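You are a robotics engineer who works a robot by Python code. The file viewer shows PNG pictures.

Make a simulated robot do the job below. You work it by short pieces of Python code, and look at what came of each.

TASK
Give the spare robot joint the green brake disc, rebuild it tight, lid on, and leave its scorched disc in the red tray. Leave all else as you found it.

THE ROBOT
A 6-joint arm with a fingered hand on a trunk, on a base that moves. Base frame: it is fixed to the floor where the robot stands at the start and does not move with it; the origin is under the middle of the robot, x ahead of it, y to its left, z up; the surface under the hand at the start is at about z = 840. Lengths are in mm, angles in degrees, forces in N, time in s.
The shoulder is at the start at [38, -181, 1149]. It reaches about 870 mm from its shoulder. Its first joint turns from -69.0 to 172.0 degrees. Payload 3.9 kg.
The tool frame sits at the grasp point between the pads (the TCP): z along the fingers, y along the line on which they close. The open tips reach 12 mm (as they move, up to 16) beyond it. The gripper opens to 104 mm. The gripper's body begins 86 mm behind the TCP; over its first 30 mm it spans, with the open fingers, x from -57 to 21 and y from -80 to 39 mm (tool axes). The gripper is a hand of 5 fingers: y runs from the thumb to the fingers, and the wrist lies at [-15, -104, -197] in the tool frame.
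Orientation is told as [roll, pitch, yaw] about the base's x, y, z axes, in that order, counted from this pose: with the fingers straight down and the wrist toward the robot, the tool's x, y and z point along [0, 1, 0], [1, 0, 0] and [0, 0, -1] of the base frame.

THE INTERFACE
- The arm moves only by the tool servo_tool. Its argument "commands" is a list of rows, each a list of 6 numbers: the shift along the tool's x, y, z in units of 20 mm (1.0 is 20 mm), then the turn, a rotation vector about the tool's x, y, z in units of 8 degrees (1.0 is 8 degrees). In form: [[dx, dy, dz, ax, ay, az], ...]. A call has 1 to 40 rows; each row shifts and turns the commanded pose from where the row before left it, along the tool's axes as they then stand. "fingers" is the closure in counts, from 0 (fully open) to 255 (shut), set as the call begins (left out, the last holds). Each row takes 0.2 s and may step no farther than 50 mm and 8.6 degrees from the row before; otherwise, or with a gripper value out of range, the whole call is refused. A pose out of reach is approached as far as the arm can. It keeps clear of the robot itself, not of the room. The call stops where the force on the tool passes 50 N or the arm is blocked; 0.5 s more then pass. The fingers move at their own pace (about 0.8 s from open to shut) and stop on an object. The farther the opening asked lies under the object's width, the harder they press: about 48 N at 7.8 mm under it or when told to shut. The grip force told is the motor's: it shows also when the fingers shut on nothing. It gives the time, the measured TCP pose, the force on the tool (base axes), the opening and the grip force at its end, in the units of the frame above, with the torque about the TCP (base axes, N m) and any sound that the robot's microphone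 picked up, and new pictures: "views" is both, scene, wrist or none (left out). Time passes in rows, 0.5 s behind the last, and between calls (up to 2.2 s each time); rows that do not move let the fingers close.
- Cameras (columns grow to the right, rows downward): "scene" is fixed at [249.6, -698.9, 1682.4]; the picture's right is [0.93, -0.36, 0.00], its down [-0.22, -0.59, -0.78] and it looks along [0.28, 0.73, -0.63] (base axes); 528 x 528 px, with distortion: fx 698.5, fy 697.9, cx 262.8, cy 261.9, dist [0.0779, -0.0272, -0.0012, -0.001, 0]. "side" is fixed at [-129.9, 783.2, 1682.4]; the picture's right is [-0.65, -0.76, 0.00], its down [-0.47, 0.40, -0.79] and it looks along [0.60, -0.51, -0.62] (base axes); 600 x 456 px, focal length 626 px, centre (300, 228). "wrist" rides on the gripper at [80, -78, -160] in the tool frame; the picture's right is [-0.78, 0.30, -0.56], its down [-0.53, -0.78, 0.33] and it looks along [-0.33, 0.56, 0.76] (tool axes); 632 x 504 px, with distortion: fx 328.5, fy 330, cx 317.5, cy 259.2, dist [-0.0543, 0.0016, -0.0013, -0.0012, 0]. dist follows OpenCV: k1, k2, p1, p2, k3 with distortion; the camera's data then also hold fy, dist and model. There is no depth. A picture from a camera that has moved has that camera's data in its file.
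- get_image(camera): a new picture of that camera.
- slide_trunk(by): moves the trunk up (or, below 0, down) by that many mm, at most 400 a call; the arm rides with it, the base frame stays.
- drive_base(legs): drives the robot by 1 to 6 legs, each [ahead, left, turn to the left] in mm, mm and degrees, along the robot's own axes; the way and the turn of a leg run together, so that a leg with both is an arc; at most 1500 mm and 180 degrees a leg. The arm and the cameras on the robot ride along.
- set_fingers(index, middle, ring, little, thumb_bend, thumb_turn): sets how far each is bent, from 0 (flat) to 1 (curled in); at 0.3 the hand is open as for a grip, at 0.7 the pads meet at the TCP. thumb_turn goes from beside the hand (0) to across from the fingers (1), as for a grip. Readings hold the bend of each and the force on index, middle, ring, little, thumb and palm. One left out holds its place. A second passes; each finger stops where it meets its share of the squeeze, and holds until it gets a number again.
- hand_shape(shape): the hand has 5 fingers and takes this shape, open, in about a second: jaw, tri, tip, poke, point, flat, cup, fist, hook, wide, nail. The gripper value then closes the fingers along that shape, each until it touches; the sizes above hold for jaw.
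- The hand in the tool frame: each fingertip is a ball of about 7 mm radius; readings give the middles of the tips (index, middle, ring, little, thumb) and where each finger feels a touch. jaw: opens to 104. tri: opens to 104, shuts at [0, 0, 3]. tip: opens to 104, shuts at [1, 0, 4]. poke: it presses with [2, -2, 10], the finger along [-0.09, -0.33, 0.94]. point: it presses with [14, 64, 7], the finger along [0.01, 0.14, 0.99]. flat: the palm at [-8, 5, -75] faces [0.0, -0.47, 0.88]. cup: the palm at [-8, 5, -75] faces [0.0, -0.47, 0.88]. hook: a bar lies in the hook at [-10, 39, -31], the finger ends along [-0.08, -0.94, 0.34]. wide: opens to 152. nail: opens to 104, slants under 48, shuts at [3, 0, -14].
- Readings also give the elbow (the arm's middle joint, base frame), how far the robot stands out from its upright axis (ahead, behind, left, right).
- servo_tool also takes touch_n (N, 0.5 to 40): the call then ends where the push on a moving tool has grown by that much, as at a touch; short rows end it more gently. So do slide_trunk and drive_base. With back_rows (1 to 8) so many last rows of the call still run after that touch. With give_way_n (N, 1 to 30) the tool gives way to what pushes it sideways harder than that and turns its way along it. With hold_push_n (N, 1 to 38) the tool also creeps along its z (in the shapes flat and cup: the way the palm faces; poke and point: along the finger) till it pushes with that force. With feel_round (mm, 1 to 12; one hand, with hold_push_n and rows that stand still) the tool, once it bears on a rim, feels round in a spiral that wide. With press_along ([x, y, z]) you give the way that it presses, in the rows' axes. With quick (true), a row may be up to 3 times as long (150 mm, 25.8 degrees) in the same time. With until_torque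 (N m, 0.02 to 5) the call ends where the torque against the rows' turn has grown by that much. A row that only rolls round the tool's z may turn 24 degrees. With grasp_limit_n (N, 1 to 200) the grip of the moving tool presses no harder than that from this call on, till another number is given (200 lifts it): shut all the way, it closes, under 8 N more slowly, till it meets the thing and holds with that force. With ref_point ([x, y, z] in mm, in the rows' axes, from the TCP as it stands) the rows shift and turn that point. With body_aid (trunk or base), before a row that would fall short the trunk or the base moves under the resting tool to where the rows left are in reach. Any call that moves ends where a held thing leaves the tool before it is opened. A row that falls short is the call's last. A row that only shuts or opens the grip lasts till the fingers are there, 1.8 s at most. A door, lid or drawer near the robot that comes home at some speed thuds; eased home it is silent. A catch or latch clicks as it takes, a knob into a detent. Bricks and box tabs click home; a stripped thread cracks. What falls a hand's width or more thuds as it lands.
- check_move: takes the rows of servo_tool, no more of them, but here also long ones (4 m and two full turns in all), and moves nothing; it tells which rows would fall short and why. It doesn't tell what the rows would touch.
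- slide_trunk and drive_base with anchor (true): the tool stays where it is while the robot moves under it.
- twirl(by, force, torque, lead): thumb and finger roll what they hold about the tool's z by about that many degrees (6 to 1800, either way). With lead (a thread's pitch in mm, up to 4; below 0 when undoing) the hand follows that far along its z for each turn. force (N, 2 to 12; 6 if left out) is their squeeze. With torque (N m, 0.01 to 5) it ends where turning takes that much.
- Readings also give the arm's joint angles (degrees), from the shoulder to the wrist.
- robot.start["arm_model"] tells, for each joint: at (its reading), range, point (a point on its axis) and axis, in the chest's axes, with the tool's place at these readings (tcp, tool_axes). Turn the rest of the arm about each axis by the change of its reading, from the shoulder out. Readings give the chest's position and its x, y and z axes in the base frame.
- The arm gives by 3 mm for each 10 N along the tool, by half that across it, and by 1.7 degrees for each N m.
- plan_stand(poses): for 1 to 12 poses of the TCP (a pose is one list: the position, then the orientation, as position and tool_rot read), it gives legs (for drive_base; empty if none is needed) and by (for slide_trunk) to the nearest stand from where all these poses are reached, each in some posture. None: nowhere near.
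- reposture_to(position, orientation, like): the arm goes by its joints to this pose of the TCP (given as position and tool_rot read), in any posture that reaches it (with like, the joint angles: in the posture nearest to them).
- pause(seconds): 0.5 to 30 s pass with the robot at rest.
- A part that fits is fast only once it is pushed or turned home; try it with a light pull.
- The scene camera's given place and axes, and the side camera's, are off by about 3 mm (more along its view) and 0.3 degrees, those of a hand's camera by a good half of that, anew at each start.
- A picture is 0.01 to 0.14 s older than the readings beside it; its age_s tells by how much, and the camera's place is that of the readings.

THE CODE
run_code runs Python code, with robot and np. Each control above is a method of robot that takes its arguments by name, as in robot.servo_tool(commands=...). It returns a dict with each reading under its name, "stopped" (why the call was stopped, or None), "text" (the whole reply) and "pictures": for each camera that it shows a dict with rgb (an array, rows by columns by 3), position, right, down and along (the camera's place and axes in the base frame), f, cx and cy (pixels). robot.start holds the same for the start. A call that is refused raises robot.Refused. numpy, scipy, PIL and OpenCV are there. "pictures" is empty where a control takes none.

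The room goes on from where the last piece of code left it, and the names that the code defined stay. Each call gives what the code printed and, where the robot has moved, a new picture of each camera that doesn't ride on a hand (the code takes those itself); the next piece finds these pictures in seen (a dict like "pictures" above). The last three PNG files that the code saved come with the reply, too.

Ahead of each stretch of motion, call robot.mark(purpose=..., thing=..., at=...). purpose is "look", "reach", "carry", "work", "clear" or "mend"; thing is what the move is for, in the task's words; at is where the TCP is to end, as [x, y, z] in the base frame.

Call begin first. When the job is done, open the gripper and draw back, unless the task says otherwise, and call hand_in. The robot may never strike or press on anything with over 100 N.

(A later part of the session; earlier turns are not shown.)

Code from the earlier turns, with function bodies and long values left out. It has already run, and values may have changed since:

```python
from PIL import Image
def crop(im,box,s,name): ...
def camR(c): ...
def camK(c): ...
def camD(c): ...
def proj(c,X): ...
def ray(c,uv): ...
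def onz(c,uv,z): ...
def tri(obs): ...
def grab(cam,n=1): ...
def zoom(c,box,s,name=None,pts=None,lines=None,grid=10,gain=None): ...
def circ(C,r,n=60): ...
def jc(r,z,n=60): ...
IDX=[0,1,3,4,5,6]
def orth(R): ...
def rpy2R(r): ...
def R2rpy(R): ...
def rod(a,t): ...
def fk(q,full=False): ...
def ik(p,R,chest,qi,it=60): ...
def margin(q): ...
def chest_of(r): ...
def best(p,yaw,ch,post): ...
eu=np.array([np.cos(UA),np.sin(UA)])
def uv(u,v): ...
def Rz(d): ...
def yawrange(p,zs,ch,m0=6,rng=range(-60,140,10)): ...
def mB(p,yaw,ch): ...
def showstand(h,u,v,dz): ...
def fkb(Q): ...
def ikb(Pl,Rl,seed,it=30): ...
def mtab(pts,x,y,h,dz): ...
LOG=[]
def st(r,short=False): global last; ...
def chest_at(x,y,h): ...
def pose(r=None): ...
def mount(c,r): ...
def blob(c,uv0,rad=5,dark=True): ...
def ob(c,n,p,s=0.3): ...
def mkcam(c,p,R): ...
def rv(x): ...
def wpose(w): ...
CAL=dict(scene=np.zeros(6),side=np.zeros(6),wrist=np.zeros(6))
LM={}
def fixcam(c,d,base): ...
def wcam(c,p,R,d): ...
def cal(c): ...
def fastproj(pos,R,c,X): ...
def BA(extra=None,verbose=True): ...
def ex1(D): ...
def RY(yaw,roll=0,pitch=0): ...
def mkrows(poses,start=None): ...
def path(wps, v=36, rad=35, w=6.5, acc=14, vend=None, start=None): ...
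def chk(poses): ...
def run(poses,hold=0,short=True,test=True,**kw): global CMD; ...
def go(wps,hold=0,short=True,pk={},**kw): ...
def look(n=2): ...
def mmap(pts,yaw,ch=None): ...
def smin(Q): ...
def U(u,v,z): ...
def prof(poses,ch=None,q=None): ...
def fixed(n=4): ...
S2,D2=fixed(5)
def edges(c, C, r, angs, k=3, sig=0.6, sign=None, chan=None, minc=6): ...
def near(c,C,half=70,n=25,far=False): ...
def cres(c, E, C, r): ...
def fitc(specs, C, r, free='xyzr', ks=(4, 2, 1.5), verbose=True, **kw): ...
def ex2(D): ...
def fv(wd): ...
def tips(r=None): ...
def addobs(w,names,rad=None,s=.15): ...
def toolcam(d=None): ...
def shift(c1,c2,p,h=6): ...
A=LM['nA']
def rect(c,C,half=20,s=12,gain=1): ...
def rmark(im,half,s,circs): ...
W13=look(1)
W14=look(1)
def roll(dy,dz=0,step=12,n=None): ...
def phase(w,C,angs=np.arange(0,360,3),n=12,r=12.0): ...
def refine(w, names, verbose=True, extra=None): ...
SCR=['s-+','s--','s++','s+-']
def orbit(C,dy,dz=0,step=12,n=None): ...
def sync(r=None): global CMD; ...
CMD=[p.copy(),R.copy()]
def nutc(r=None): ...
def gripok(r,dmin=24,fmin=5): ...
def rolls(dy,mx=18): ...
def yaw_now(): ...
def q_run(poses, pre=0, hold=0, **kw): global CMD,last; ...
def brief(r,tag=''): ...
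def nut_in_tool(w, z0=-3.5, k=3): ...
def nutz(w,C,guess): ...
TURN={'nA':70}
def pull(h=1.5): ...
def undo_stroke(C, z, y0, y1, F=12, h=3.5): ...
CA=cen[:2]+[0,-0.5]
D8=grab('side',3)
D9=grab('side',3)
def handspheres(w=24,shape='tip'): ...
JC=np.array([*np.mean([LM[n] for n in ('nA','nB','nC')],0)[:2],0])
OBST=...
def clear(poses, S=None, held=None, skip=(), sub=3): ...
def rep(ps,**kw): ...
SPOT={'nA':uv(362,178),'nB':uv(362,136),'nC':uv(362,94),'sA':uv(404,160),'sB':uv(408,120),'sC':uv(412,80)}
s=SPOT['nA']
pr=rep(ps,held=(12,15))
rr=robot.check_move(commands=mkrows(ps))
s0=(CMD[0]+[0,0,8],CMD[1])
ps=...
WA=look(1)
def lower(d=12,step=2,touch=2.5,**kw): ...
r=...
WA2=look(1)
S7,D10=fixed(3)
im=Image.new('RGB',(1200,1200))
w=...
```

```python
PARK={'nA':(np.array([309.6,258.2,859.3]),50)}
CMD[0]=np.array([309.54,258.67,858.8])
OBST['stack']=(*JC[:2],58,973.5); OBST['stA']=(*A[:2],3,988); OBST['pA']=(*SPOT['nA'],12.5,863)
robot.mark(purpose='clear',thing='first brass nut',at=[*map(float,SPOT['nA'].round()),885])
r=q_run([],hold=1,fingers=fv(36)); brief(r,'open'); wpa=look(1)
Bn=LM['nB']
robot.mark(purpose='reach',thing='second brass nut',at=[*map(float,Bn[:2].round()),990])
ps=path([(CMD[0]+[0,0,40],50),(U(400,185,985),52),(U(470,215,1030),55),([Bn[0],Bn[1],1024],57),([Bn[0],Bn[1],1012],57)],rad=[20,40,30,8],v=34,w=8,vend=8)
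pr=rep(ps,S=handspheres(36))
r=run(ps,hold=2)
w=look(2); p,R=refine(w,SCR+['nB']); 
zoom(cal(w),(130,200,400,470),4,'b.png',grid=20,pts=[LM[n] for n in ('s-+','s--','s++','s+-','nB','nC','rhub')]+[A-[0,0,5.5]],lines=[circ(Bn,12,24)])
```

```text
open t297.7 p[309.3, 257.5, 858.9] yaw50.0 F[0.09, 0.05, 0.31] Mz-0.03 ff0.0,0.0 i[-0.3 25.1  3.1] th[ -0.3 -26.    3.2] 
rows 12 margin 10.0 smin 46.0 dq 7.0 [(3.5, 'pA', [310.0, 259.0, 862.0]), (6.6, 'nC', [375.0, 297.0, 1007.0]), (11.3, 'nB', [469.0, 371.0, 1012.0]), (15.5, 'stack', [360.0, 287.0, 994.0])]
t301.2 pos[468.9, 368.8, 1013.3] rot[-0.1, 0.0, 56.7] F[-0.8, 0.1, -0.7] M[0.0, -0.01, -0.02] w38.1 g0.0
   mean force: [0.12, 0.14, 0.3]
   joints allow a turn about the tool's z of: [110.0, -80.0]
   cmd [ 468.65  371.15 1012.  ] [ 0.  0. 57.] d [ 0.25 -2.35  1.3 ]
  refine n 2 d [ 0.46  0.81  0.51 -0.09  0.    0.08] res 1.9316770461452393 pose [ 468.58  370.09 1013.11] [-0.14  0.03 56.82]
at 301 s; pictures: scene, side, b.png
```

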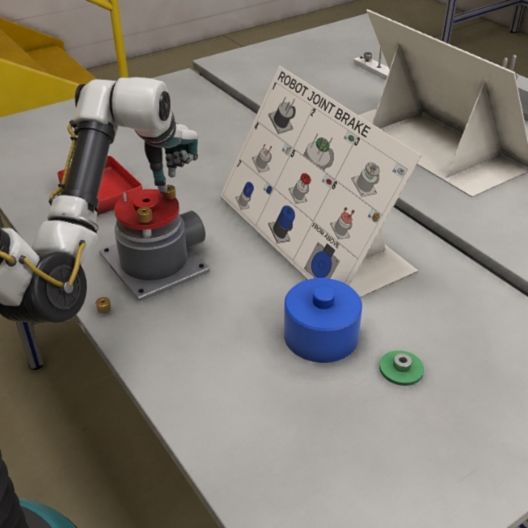

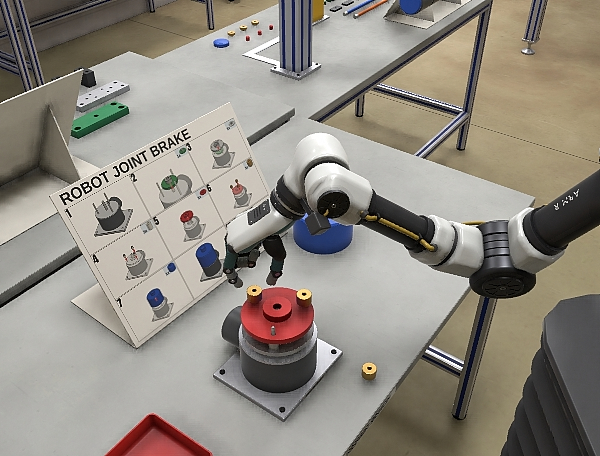

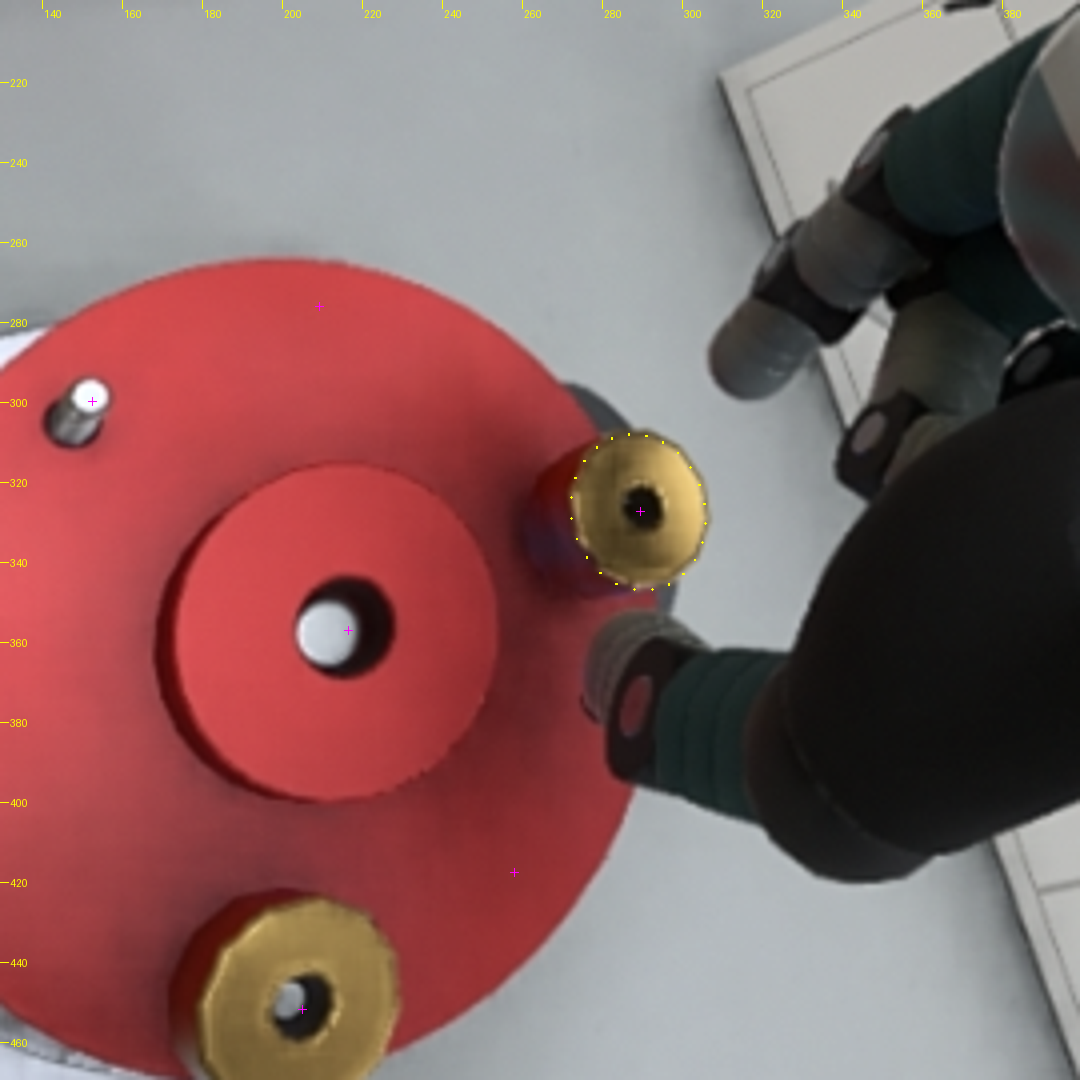

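```python
def ctr(w,C,r,angs=np.arange(0,360,6),ks=(3,1.5)):
    c=cal(w); x=fitc([(c,angs)],C,r,free='xyr',ks=ks,verbose=False); return proj(c,x[:3])[0],x
WB=w
for n,r_ in (('nB',12),('nC',12),('rhub',22.5)):
    p_,x=ctr(WB,LM[n],r_); ob(WB,n,p_,.35); print(n,x)
LM['tA']=A-[0,0,5.5]; ob(WB,'tA',blob(WB,(152,298.3),7,dark=False),.3); ob(D10,'tA',(272.6,326.4),.4)
def ex3(D): return np.r_[ex2(D),(D['tA']-D['nA'])[:2]/.15]
BA(ex3,verbose=False); print({n:LM[n] for n in ('nA','nB','nC','rhub','tA')},CAL['wrist'],WB['pose'][0])
A,Bn,Cn=LM['nA'].copy(),LM['nB'].copy(),LM['nC'].copy()
CMD=[WB['pose'][0].copy(),WB['pose'][1].copy()]
def breakloose(C,y0,y1,z,lead=1.2):
    tgt=np.array([C[0],C[1],z])+RY(y0)@[-0.6,0.4,0]
    r=q_run(path([([tgt[0],tgt[1],z+15],y0),(tgt,y0)],v=12,acc=7,vend=4,rad=4),hold=1,fingers=fv(34)); brief(r,'down')
    if r['stopped'] or np.linalg.norm(r['ft_force'])>3: return None
    r=q_run([],hold=3,fingers=255,grasp_limit_n=33); brief(r,'grip')
    if not gripok(r,28): return None
    n=int(np.ceil((y1-y0)/7.01)); ps=[]
    for i in range(n):
        Ri=RY(y0+(y1-y0)*(i+1)/n); ps.append((np.array([C[0],C[1],z])+Ri@[-0.6-lead*min(1,(i+1)/3),0.4,0],Ri))
    r=q_run(ps,hold=1); brief(r,'turn'); return r
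robot.mark(purpose='work',thing='second brass nut',at=[*map(float,Bn[:2].round()),989])
r=breakloose(Bn,57,99,Bn[2]-4.2)
w=look(1); zoom(w,(260,265,360,365),6,'a.png',gain=.6); print(phase(WB,Bn),phase(w,Bn))
```

```text
nB [468.6  371.32 993.22  11.86]
nC [411.39 316.03 993.18  11.95]
rhub [424.12 360.58 984.8   22.56]
{'nA': array([392.19, 393.29, 993.37]), 'nB': array([468.51, 371.03, 993.32]), 'nC': array([411.15, 315.96, 993.32]), 'rhub': array([424.09, 360.17, 984.83]), 'tA': array([392.17, 393.37, 988.25])} [-1.25  3.4   1.26  0.14 -0.13  0.17] [ 468.68  369.56 1012.64]
down t302.5 p[468.9, 370.0, 989.3] yaw57.3 F[0.4, 0.0, -0.5] Mz0.03 ff0.0,0.1 i[-0.2 23.7  3.7] th[ -0.2 -25.5   3.3] 
  STOP stopped in row 3: the force on the tool passed its limit at 61 N (the readings are from after the stop); the commanded pose is now the measured one
grip t304.5 p[475.2, 371.0, 1000.9] yaw57.1 F[4.98, -3.01, 5.78] Mz0.02 ff0.0,0.0 i[  7.8 -27.  -14.1] th[  0.4  18.  -11.4] 
(np.float64(17.3), np.float64(0.15), np.int64(99)) (np.float64(15.2), np.float64(0.15), np.int64(69))
at 305 s; hardest force stop 61 N; pictures: scene, side, a.png
```

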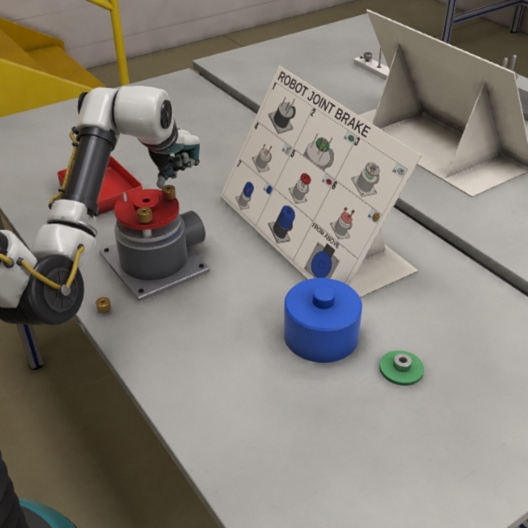

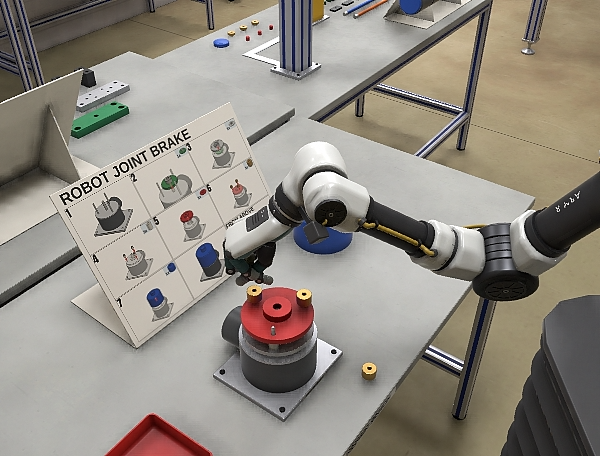

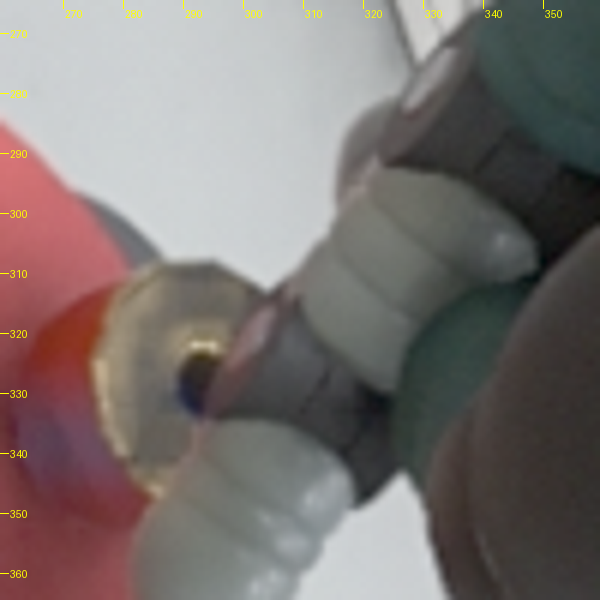

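```python
robot.mark(purpose='mend',thing='second brass nut',at=[*map(float,Bn[:2].round()),1012])
print(LOG[-1]['text'][:900])
r=q_run([(CMD[0]+[-1,0,6],CMD[1]),(CMD[0]+[-3,0,12],CMD[1])],grasp_limit_n=12); brief(r,'up')
r=q_run([(np.array([Bn[0],Bn[1],1013]),RY(57))],hold=4,fingers=fv(34)); brief(r,'open')
w=look(2)
def refine2(w,items,verbose=True):
    # items: (centre, radius) circles whose outline gives a point
    ex=[]
    for C,r_ in items:
        try:
            p_,x=ctr(w,C,r_)
            if abs(x[3]-r_)<.7 and np.linalg.norm(x[:2]-C[:2])<3.5: ex.append((np.array(C),p_,.35))
        except Exception as e: pass
    return refine(w,[],verbose,ex)
p,R=refine2(w,[(Bn,12),(Cn,12),(LM['rhub'],22.5)]); print('cmd',CMD[0]); print(phase(w,Bn))
zoom(cal(w),(130,200,400,470),4,'b.png',grid=20,pts=[LM[n] for n in ('nB','nC','rhub','tA')],lines=[circ(Bn,12,24)])
```

```text
clock: 304.5
position: [475.2, 371.0, 1000.9]
tool_rot: [-0.7, -1.0, 57.1]
ft_force: [0.0, -0.2, 0.2]
mean force: [4.98, -3.01, 5.78]
moment: [-0.02, 0.02, 0.02]
grip_width: 4.0
grip_force: 32.7
shape: tip
bend: [0.82, 0.96, 0.99, 1.0, 0.85, 1.0]
finger forces: [0.0, 0.0, 0.0, 0.0, 0.0, 0.1]
fingertips: [[7.8, -27.0, -14.1], [-9.7, -0.5, -51.8], [-25.4, -6.9, -61.9], [-35.6, -8.3, -67.3], [0.4, 18.0, -11.4]]
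joint angles: [16.5, 20.5, 0.0, 106.4, 22.4, -83.7, -0.2]
elbow: [216.4, 86.8, 1061.5]
joints allow a turn about the tool's z of: [120.0, -80.0]
trunk travel left (down, up): [-452.0, 5.0]
robot x, y, heading: [-91.9, 176.4, 50.5]
stands out: [555.0, 309.0, 286.0, 381.0]
chest position: [-111.1, 154.2, 1349.6]
chest axes: [[0.6357, 0.772, -0.0015], [-0.772, 0.6357, 0.0029], [0.0031, -0.0007, 1.0]]
stops so far: 1, the hardest at 61 N
stopped in row 3: the force on the tool passed its
up t305.5 p[471.7, 370.9, 1012.3] yaw56.9 F[-0.3, -0.1, 0.4] Mz-0.01 ff0.0,0.0 i[ 4.9 -7.9 -0.2] th[-7.1  3.6 -0.4] 
open t306.6 p[467.6, 369.5, 1014.2] yaw57.1 F[0.25, 0.13, 0.08] Mz0.0 ff0.0,0.0 i[-0.4 23.3  3.6] th[ -0.5 -24.9   2.7] 
  refine n 3 d [ 0.18  0.32 -0.13  0.   -0.   -0.  ] res 0.883661575554535 pose [ 467.64  370.42 1013.56] [-0.43  0.01 57.  ]
cmd [ 468.51  371.03 1013.  ]
(np.float64(15.7), np.float64(0.06), np.int64(103))
at 307 s; pictures: scene, side, b.png
```

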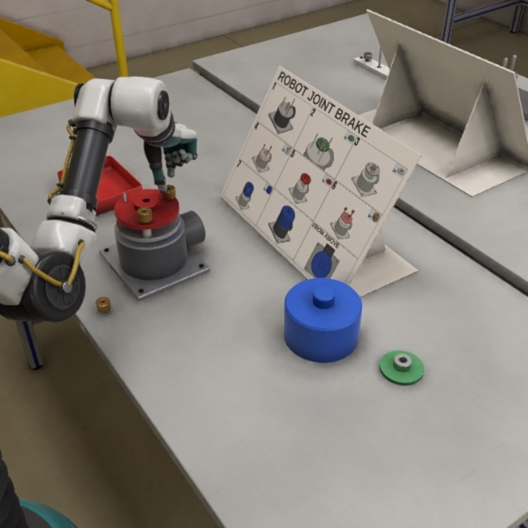

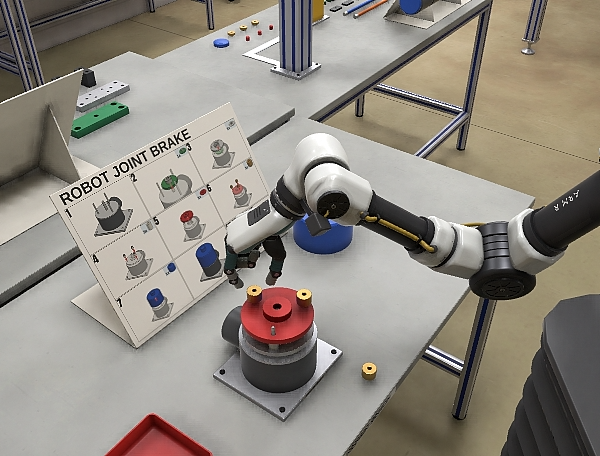

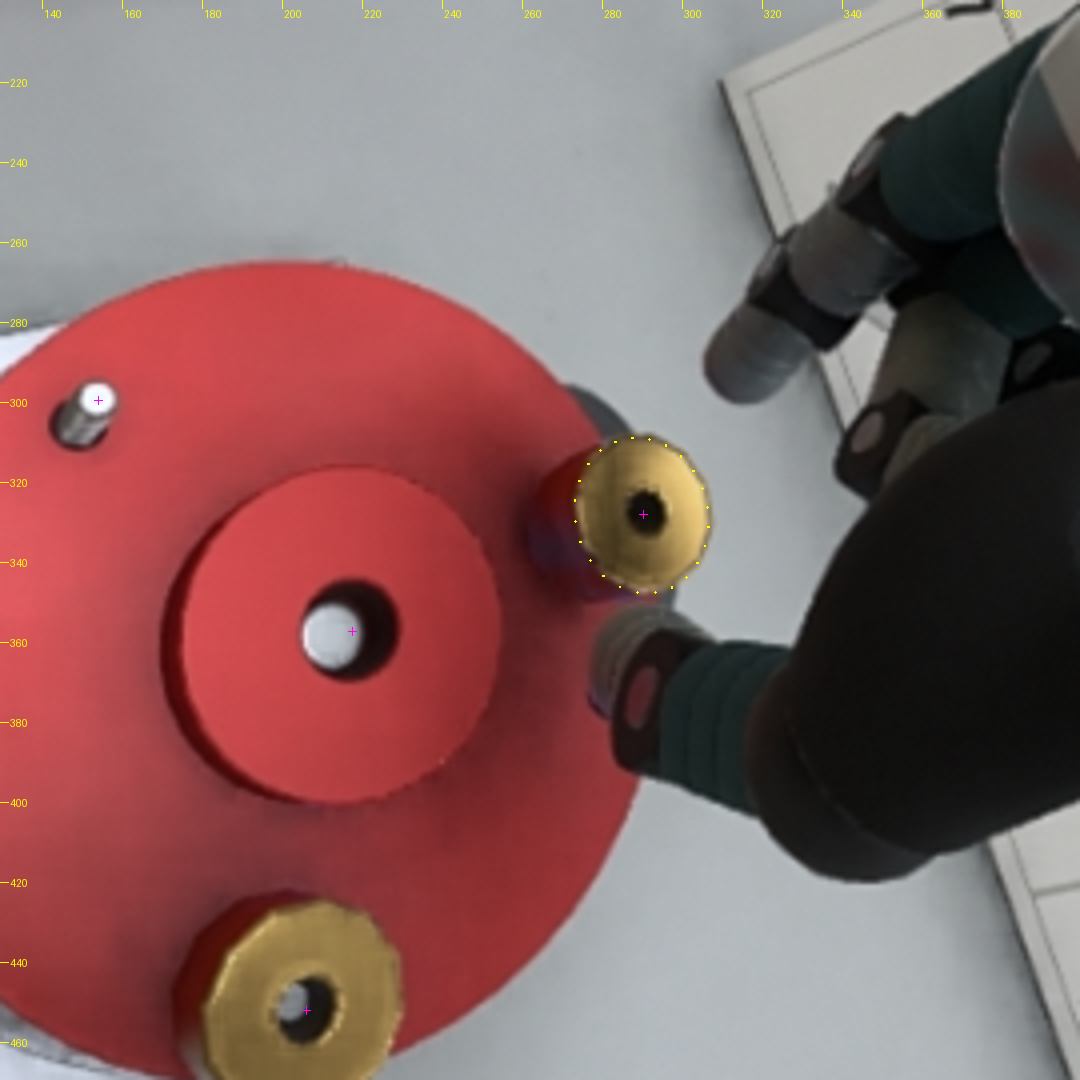

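```python
CMD=[p.copy(),R.copy()]
def tipd(r=None):
    t=np.array((r or last)['fingertips']); return t[0][1]-t[4][1]
tgt=np.array([Bn[0],Bn[1],988.4])+RY(58)@[0,0.4,0]
r=q_run(path([([tgt[0],tgt[1],1003],58),(tgt,58)],v=12,acc=7,vend=4,rad=4),hold=1); brief(r,'down')
robot.mark(purpose='work',thing='second brass nut',at=[*map(float,Bn[:2].round()),988])
for F in (12,20,27):
    r=q_run([],hold=2,fingers=fv(10),grasp_limit_n=F); brief(r,f'grip{F}'); print('   d',round(tipd(),1),'w',r['grip_width'],'g',r['grip_force'],r.get('touch'))
    if not gripok(r,29.5): break
w=look(1); zoom(w,(260,265,360,365),6,'a.png',gain=.6)
```

```text
down t307.7 p[469.5, 370.3, 988.9] yaw57.6 F[0.3, -0.3, -0.7] Mz0.0 ff0.0,0.0 i[-0.4 23.3  3.6] th[ -0.5 -24.9   2.7] 
grip12 t308.9 p[472.9, 367.7, 991.6] yaw57.4 F[3.86, -1.91, 3.19] Mz-0.09 ff0.1,0.0 i[ 0.2 14.9  5.5] th[ -1.  -17.1   3.1] 
   d 32.0 w 12.0 g 11.0 None
at 309 s; pictures: scene, side, a.png
```

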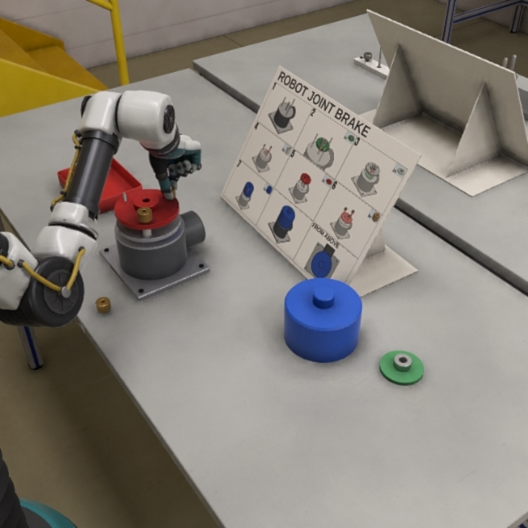

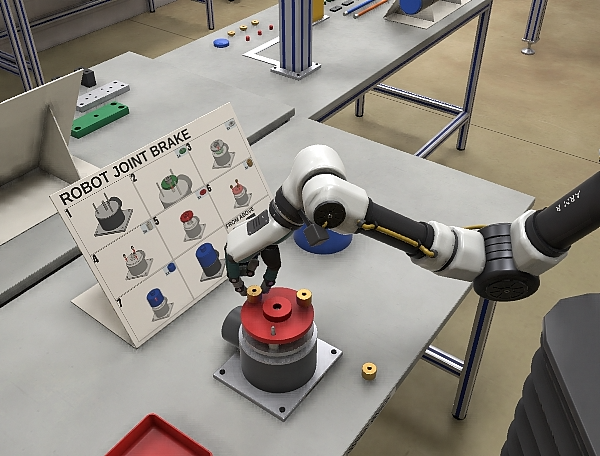

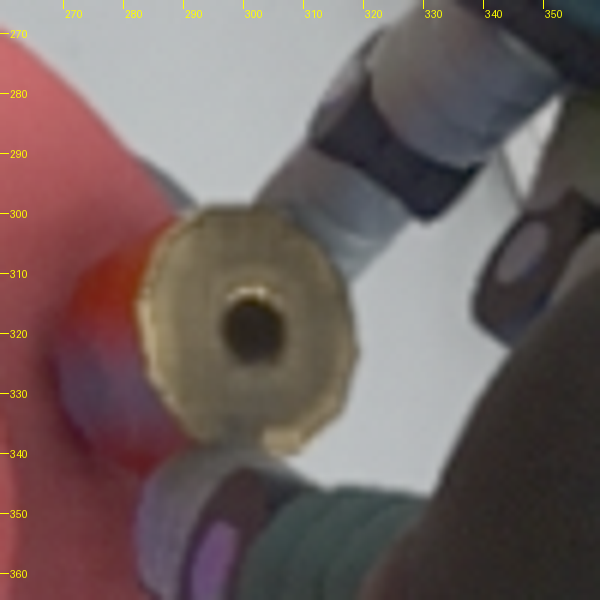

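```python
print(LOG[-1]['text'])
r=robot.pause(seconds=0.5); last=r; LOG.append({k:v for k,v in r.items() if k!='pictures'}); print(r['text'])
w2=look(1); S8,D11=fixed(2)
im=Image.new('RGB',(1200,1200))
im.paste(zoom(w2,(260,265,360,365),6,gain=.6),(0,0)); im.paste(zoom(w2,(200,180,500,480),2,gain=.6,grid=50),(600,0))
im.paste(zoom(S8,(120,120,220,220),6),(0,600)); im.paste(zoom(D11,(210,220,310,320),6),(600,600)); im.save('a.png')
```

```text
clock: 308.9
position: [472.9, 367.7, 991.6]
tool_rot: [-0.3, -0.1, 57.4]
ft_force: [10.0, -6.0, 8.1]
mean force: [3.86, -1.91, 3.19]
moment: [0.02, -0.12, -0.09]
grip_width: 12.0
grip_force: 11.0
shape: tip
bend: [0.62, 0.93, 0.95, 0.96, 0.64, 1.0]
finger forces: [0.1, 0.1, 0.0, 0.1, 0.0, 0.1]
fingertips: [[0.2, 14.9, 5.5], [-8.6, -2.6, -46.8], [-24.5, -6.3, -56.3], [-36.9, -7.8, -62.0], [-1.0, -17.1, 3.1]]
joint angles: [16.5, 20.1, 0.0, 105.5, 22.6, -83.8, -1.0]
elbow: [211.7, 85.4, 1059.8]
joints allow a turn about the tool's z of: [120.0, -80.0]
trunk travel left (down, up): [-452.0, 5.0]
robot x, y, heading: [-91.6, 176.1, 50.5]
stands out: [554.0, 309.0, 286.0, 383.0]
chest position: [-109.8, 150.3, 1348.9]
chest axes: [[0.6364, 0.7713, -0.0006], [-0.7713, 0.6364, 0.0045], [0.0039, -0.0024, 1.0]]
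stops so far: 1, the hardest at 61 N
clock: 309.4
position: [472.9, 367.7, 998.2]
tool_rot: [-0.6, -0.4, 57.2]
ft_force: [7.1, -6.2, 16.8]
mean force: [9.79, -7.29, 11.41]
moment: [-0.16, 0.19, 0.01]
grip_width: 13.5
grip_force: 10.3
shape: tip
bend: [0.66, 0.95, 0.98, 0.99, 0.65, 1.0]
finger forces: [1.3, 0.0, 0.0, 0.0, 2.3, 0.1]
fingertips: [[1.0, 11.2, 3.9], [-9.0, -3.4, -51.0], [-24.7, -6.5, -59.7], [-36.2, -7.1, -66.6], [-1.1, -8.7, 1.0]]
touch: [[1.2, 10.7, 6.6], -, -, -, [2.0, -11.1, 9.9]]
joint angles: [16.8, 20.2, 0.0, 106.0, 22.4, -84.4, -0.8]
elbow: [215.8, 87.5, 1062.0]
trunk travel left (down, up): [-452.0, 5.0]
robot x, y, heading: [-91.7, 176.1, 50.5]
stands out: [553.0, 309.0, 286.0, 382.0]
chest position: [-111.4, 149.1, 1348.0]
chest axes: [[0.6363, 0.7715, 0.001], [-0.7715, 0.6363, 0.0044], [0.0028, -0.0036, 1.0]]
stops so far: 1, the hardest at 61 N
at 309 s; pictures: scene, side, a.png
```

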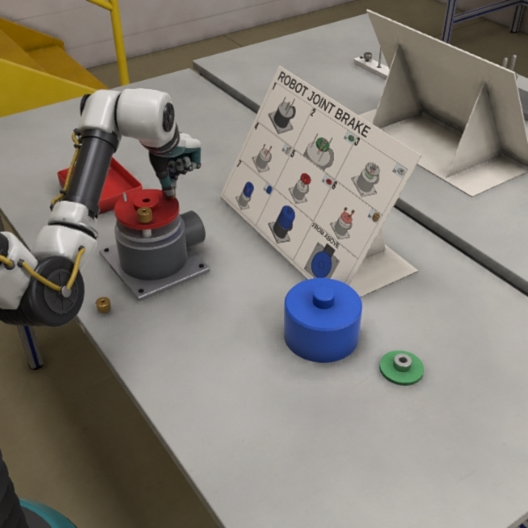

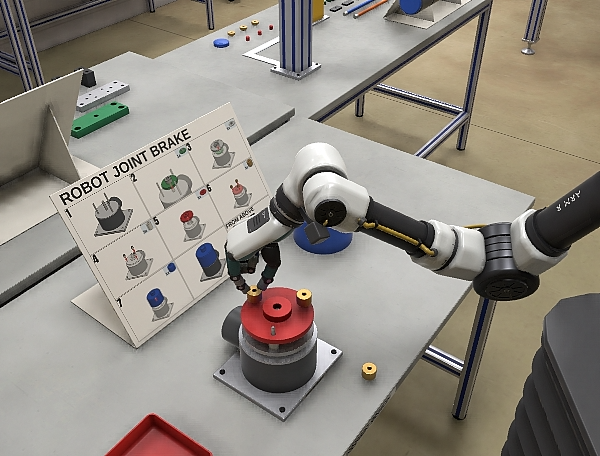

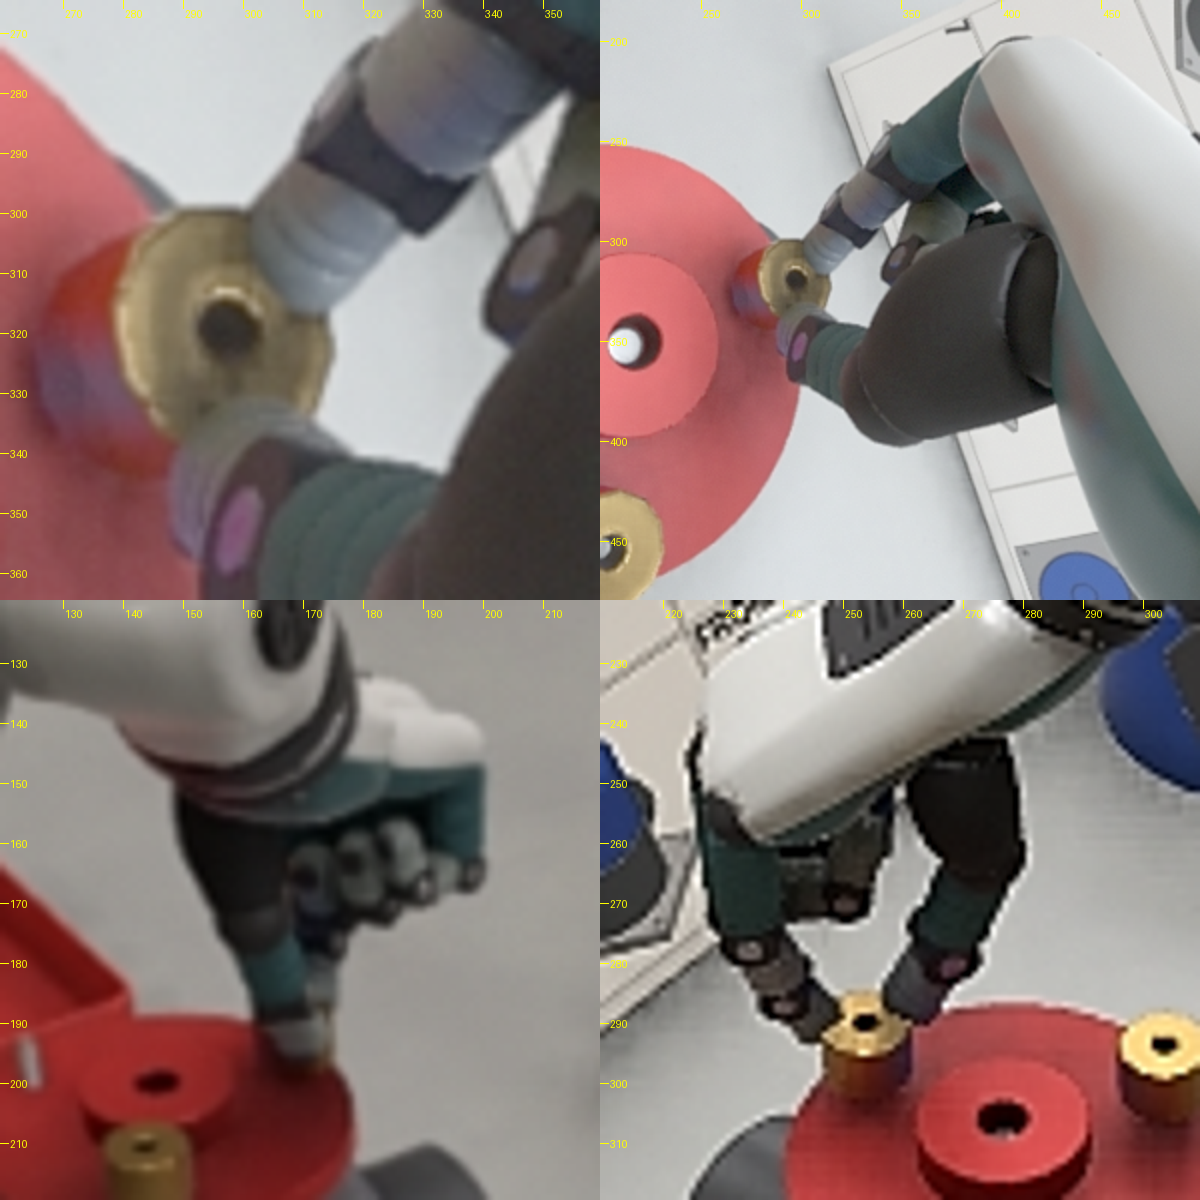

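```python
robot.mark(purpose='mend',thing='second brass nut',at=[*map(float,Bn[:2].round()),988])
p0=CMD[0].copy()
r=q_run([(p0+[0,0,7],CMD[1]),(p0+[0,0,11],CMD[1]),(p0+[0,0,11],RY(63))],fingers=fv(34)); brief(r,'open')
r=q_run(path([(np.array([Bn[0]-.3,Bn[1]+.5,988.2]),68)],v=5,acc=5),hold=1); brief(r,'down')
w=look(1); refine2(w,[(Bn,12),(Cn,12),(LM['rhub'],22.5)]); print(phase(w,Bn))
robot.mark(purpose='work',thing='second brass nut',at=[*map(float,Bn[:2].round()),988])
if np.linalg.norm(r['ft_force'])<3:
    r=q_run([],hold=3,fingers=fv(22),grasp_limit_n=28); brief(r,'w22'); print('   d',round(tipd(),1),'w',r['grip_width'],'g',r['grip_force'],r.get('touch'),r['ft_force'])
w2=look(1)
im=Image.new('RGB',(1200,600))
for i,ww in enumerate((w,w2)): im.paste(zoom(ww,(260,265,360,365),6,gain=.6),(i*600,0))
im.save('a.png')
```

```text
open t310.5 p[468.5, 370.8, 998.9] yaw62.6 F[-0.8, -0.8, 0.3] Mz-0.01 ff0.1,0.1 i[ 0.2 24.4  3.2] th[ -0.1 -24.4   3.3] 
down t311.6 p[468.7, 373.2, 987.1] yaw67.8 F[0.7, -0.8, 0.0] Mz0.0 ff0.0,0.1 i[ 0.2 24.4  3.2] th[ -0.1 -24.4   3.3] 
  refine n 3 d [ 0.08 -0.23 -0.12  0.   -0.   -0.01] res 0.8309901697716019 pose [468.48 372.09 987.11] [ 0.49  0.04 67.8 ]
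(np.float64(13.9), np.float64(0.18), np.int64(119))
w22 t313.3 p[471.3, 371.4, 1001.9] yaw67.6 F[1.39, -1.11, 10.18] Mz-0.16 ff0.0,0.1 i[1.5 9.3 2.2] th[  1.2 -11.1   1.1] 
   d 20.4 w 18.0 g 2.6 None [5.8, -4.6, 31.2]
at 313 s; pictures: scene, side, a.png
```

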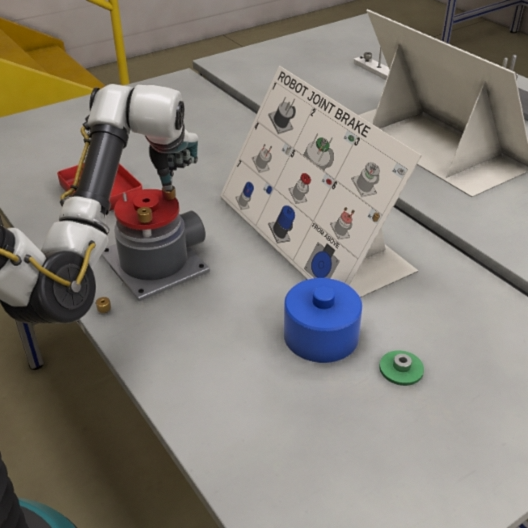

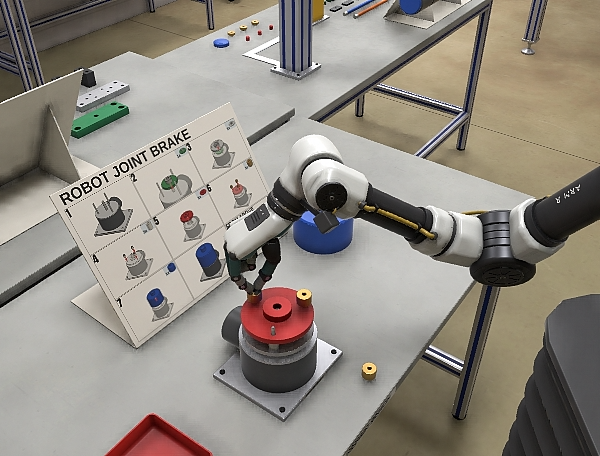

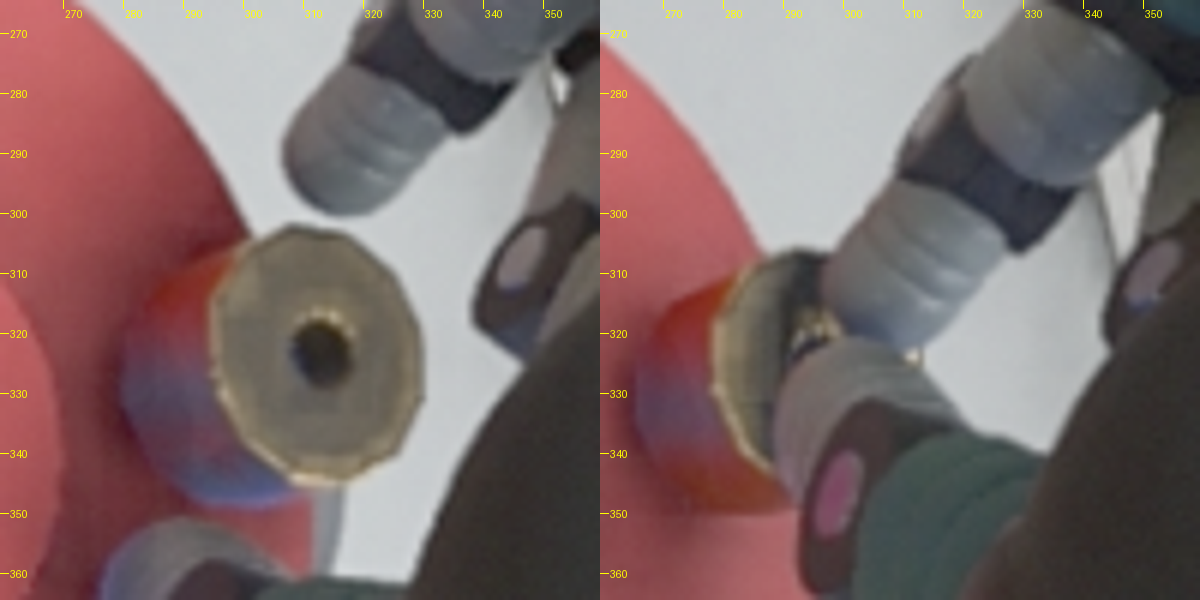

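```python
ims=[robot.get_image(camera='wrist') for i in range(8)]
for x in ims: print(x['taken'],x['pictures']['wrist']['position'],x['pictures']['wrist']['age_s'])
im=Image.new('RGB',(1280,640))
for i,x in enumerate(ims): im.paste(zoom(x['pictures']['wrist'],(255,285,335,365),4,gain=.7,grid=20),((i%4)*320,(i//4)*320))
im.save('a.png'); print(LOG[-1]['text'])
```

```text
[ 367.2  327.5 1160.2] 0.107
 [ 367.2  327.5 1160.2] 0.107
 [ 367.2  327.5 1160.2] 0.107
 [ 367.2  327.5 1160.2] 0.107
 [ 367.2  327.5 1160.2] 0.107
 [ 367.2  327.5 1160.2] 0.107
 [ 367.2  327.5 1160.2] 0.107
 [ 367.2  327.5 1160.2] 0.107
clock: 313.3
position: [471.3, 371.4, 1001.9]
tool_rot: [-0.1, -0.9, 67.6]
ft_force: [5.8, -4.6, 31.2]
mean force: [1.39, -1.11, 10.18]
moment: [0.01, -0.07, -0.16]
grip_width: 18.0
grip_force: 2.6
shape: tip
bend: [0.7, 0.98, 1.0, 1.0, 0.64, 1.0]
finger forces: [0.0, 0.0, 0.0, 0.1, 0.1, 0.1]
fingertips: [[1.5, 9.3, 2.2], [-8.1, -2.5, -54.8], [-25.0, -6.4, -63.5], [-36.9, -6.3, -69.2], [1.2, -11.1, 1.1]]
joint angles: [17.7, 24.0, 0.0, 104.9, 32.9, -83.7, -8.8]
elbow: [232.7, 77.3, 1072.4]
joints allow a turn about the tool's z of: [130.0, -70.0]
trunk travel left (down, up): [-452.0, 5.0]
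robot x, y, heading: [-91.6, 176.1, 50.5]
stands out: [556.0, 309.0, 286.0, 402.0]
chest position: [-113.2, 151.2, 1348.5]
chest axes: [[0.6362, 0.7715, 0.0011], [-0.7715, 0.6362, 0.0028], [0.0015, -0.0026, 1.0]]
stops so far: 1, the hardest at 61 N
at 313 s; pictures: a.png
```

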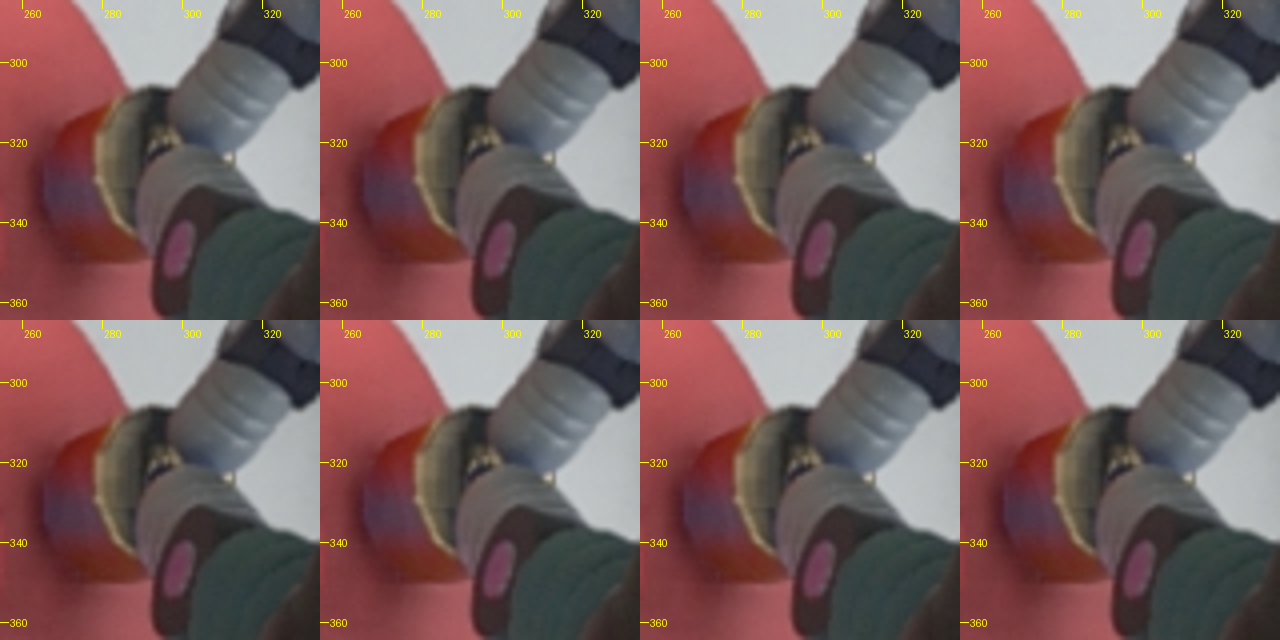

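```python
robot.mark(purpose='mend',thing='second brass nut',at=[*map(float,Bn[:2].round()),990])
p0=CMD[0].copy()
r=q_run([(p0+[0,0,10],CMD[1]),(p0+[0,0,14],CMD[1]),(p0+[0,0,14],RY(63))],fingers=fv(33)); brief(r,'open')
tgt=np.array([Bn[0],Bn[1],990.3])+RY(59)@[0.5,0,0]+[-0.2,-0.3,0]
r=q_run(path([(tgt,59)],v=5,acc=5),hold=2); brief(r,'down')
w=look(2); p,R=refine2(w,[(Bn,12),(Cn,12),(LM['rhub'],22.5)]); print(phase(w,Bn),'nut in tool',R.T@(Bn-p))
p13,R13=refine(W13,SCR); print('W13 nut in tool',R13.T@(A-p13))
im=Image.new('RGB',(1200,600))
for i,ww in enumerate((W13,w)): im.paste(zoom(ww,(260,265,360,365),6,gain=.6),(i*600,0))
im.save('a.png')
for l in LOG:
    if l.get('shape')=='tip' and l['grip_force']>2: print(l['clock'],l['bend'][0],l['bend'][4],l['grip_width'],l['grip_force'],l['finger forces'][0],l['finger forces'][4],l['fingertips'][0],l['fingertips'][4],l['moment'][2]) if l['clock']<192 or l['clock']>300 else None
```

```text
open t314.5 p[468.2, 372.8, 1002.3] yaw62.8 F[0.5, 0.1, 0.2] Mz-0.02 ff0.0,0.0 i[ 0.  24.8  3.8] th[ -0.1 -25.3   3.7] 
down t315.5 p[467.6, 370.8, 989.3] yaw58.6 F[-0.15, -0.22, 0.33] Mz0.0 ff0.0,0.0 i[ 0.  24.8  3.8] th[ -0.1 -25.3   3.7] 
  refine n 3 d [ 0.46  0.4  -0.33 -0.    0.   -0.  ] res 0.6220995264168648 pose [467.93 371.27 989.13] [ 0.33  0.09 58.53]
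(np.float64(15.3), np.float64(0.18), np.int64(113)) nut in tool [-0.59  0.09 -4.19]
  refine n 3 d [-1.17 -0.22  0.1  -0.05  0.04  0.2 ] res 2.6133100801291675 pose [390.67 393.34 989.32] [ 0.11  0.05 29.96]
W13 nut in tool [-0.8   1.29 -4.05]
149.4 0.63 0.74 15.6 4.1 0.9 0.4 [1.1, 15.7, 2.7] [1.5, -6.1, 1.3] 0.02
153.4 0.63 0.65 8.9 34.8 14.3 12.8 [0.1, 12.9, 5.4] [0.5, -15.9, 2.8] -0.01
154.9 0.63 0.65 9.0 34.7 30.8 31.1 [-0.1, 14.9, 5.1] [5.2, -13.2, 2.4] -0.22
156.1 0.61 0.65 9.5 35.2 34.5 33.9 [0.4, 16.3, 5.2] [5.5, -12.0, 2.0] -0.34
158.2 0.73 0.83 9.0 43.7 17.8 0.1 [2.2, 1.9, -0.7] [14.2, 22.6, -12.5] 0.01
177.2 0.63 0.63 15.6 32.8 29.5 30.9 [-0.1, 16.1, 4.2] [0.6, -15.0, 1.5] 0.0
178.7 0.63 0.63 15.6 32.5 28.4 30.9 [-0.1, 16.1, 4.2] [1.7, -15.2, 2.1] -0.01
180.0 0.63 0.63 17.6 13.2 11.4 11.5 [0.4, 15.9, 4.3] [-1.2, -17.0, 3.2] 0.02
184.7 0.62 0.62 18.5 11.8 11.9 9.9 [-0.3, 15.4, 3.7] [0.7, -18.6, 3.8] -0.05
189.5 0.63 0.63 19.6 12.3 11.4 9.7 [-0.1, 15.9, 3.4] [1.3, -16.7, 3.2] -0.01
304.5 0.82 0.85 4.0 32.7 0.0 0.0 [7.8, -27.0, -14.1] [0.4, 18.0, -11.4] 0.02
305.5 0.74 0.7 0.0 17.2 0.0 0.0 [4.9, -7.9, -0.2] [-7.1, 3.6, -0.4] -0.01
308.9 0.62 0.64 12.0 11.0 0.1 0.0 [0.2, 14.9, 5.5] [-1.0, -17.1, 3.1] -0.09
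309.4 0.66 0.65 13.5 10.3 1.3 2.3 [1.0, 11.2, 3.9] [-1.1, -8.7, 1.0] 0.01
313.3 0.7 0.64 18.0 2.6 0.0 0.1 [1.5, 9.3, 2.2] [1.2, -11.1, 1.1] -0.16
at 316 s; pictures: scene, side, a.png
```

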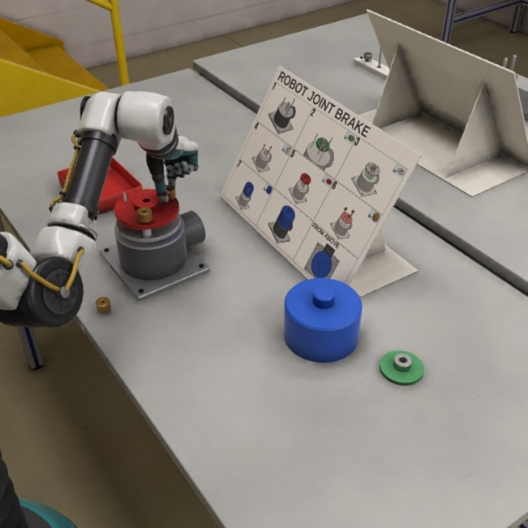

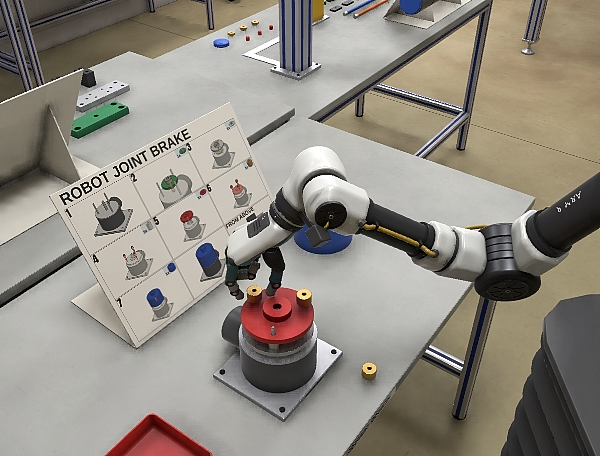

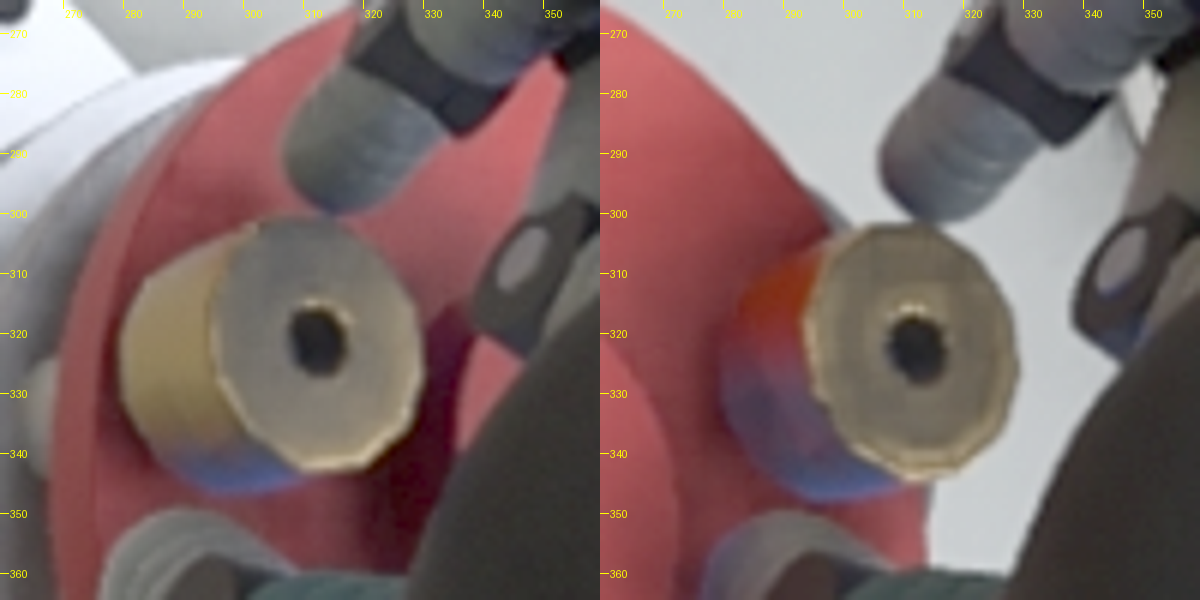

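```python
def det(r): print('   d',round(tipd(r),1),'w',r['grip_width'],'g',r['grip_force'],r.get('touch'),'F',r['ft_force'],'M',r['moment'],r['stopped'])
robot.mark(purpose='work',thing='second brass nut',at=[*map(float,Bn[:2].round()),990])
r=q_run([],hold=2,fingers=255,grasp_limit_n=36,give_way_n=25); brief(r,'grip'); det(r)
w2=look(1)
im=Image.new('RGB',(1200,600))
for i,ww in enumerate((W14,w2)): im.paste(zoom(ww,(260,265,360,365),6,gain=.6),(i*600,0))
im.save('a.png')
```

```text
grip t316.9 p[467.2, 373.7, 1001.4] yaw58.7 F[-4.34, 4.86, 11.33] Mz0.06 ff2.3,0.0 i[1.  8.3 4.8] th[  0.7 -11.3   3.3] 
   d 19.6 w 2.3 g 21.4 [[-2.4, 11.4, 12.5], None, None, None, None] F [3.7, 3.3, 18.1] M [-0.03, 0.07, 0.06] None
at 317 s; pictures: scene, side, a.png
```

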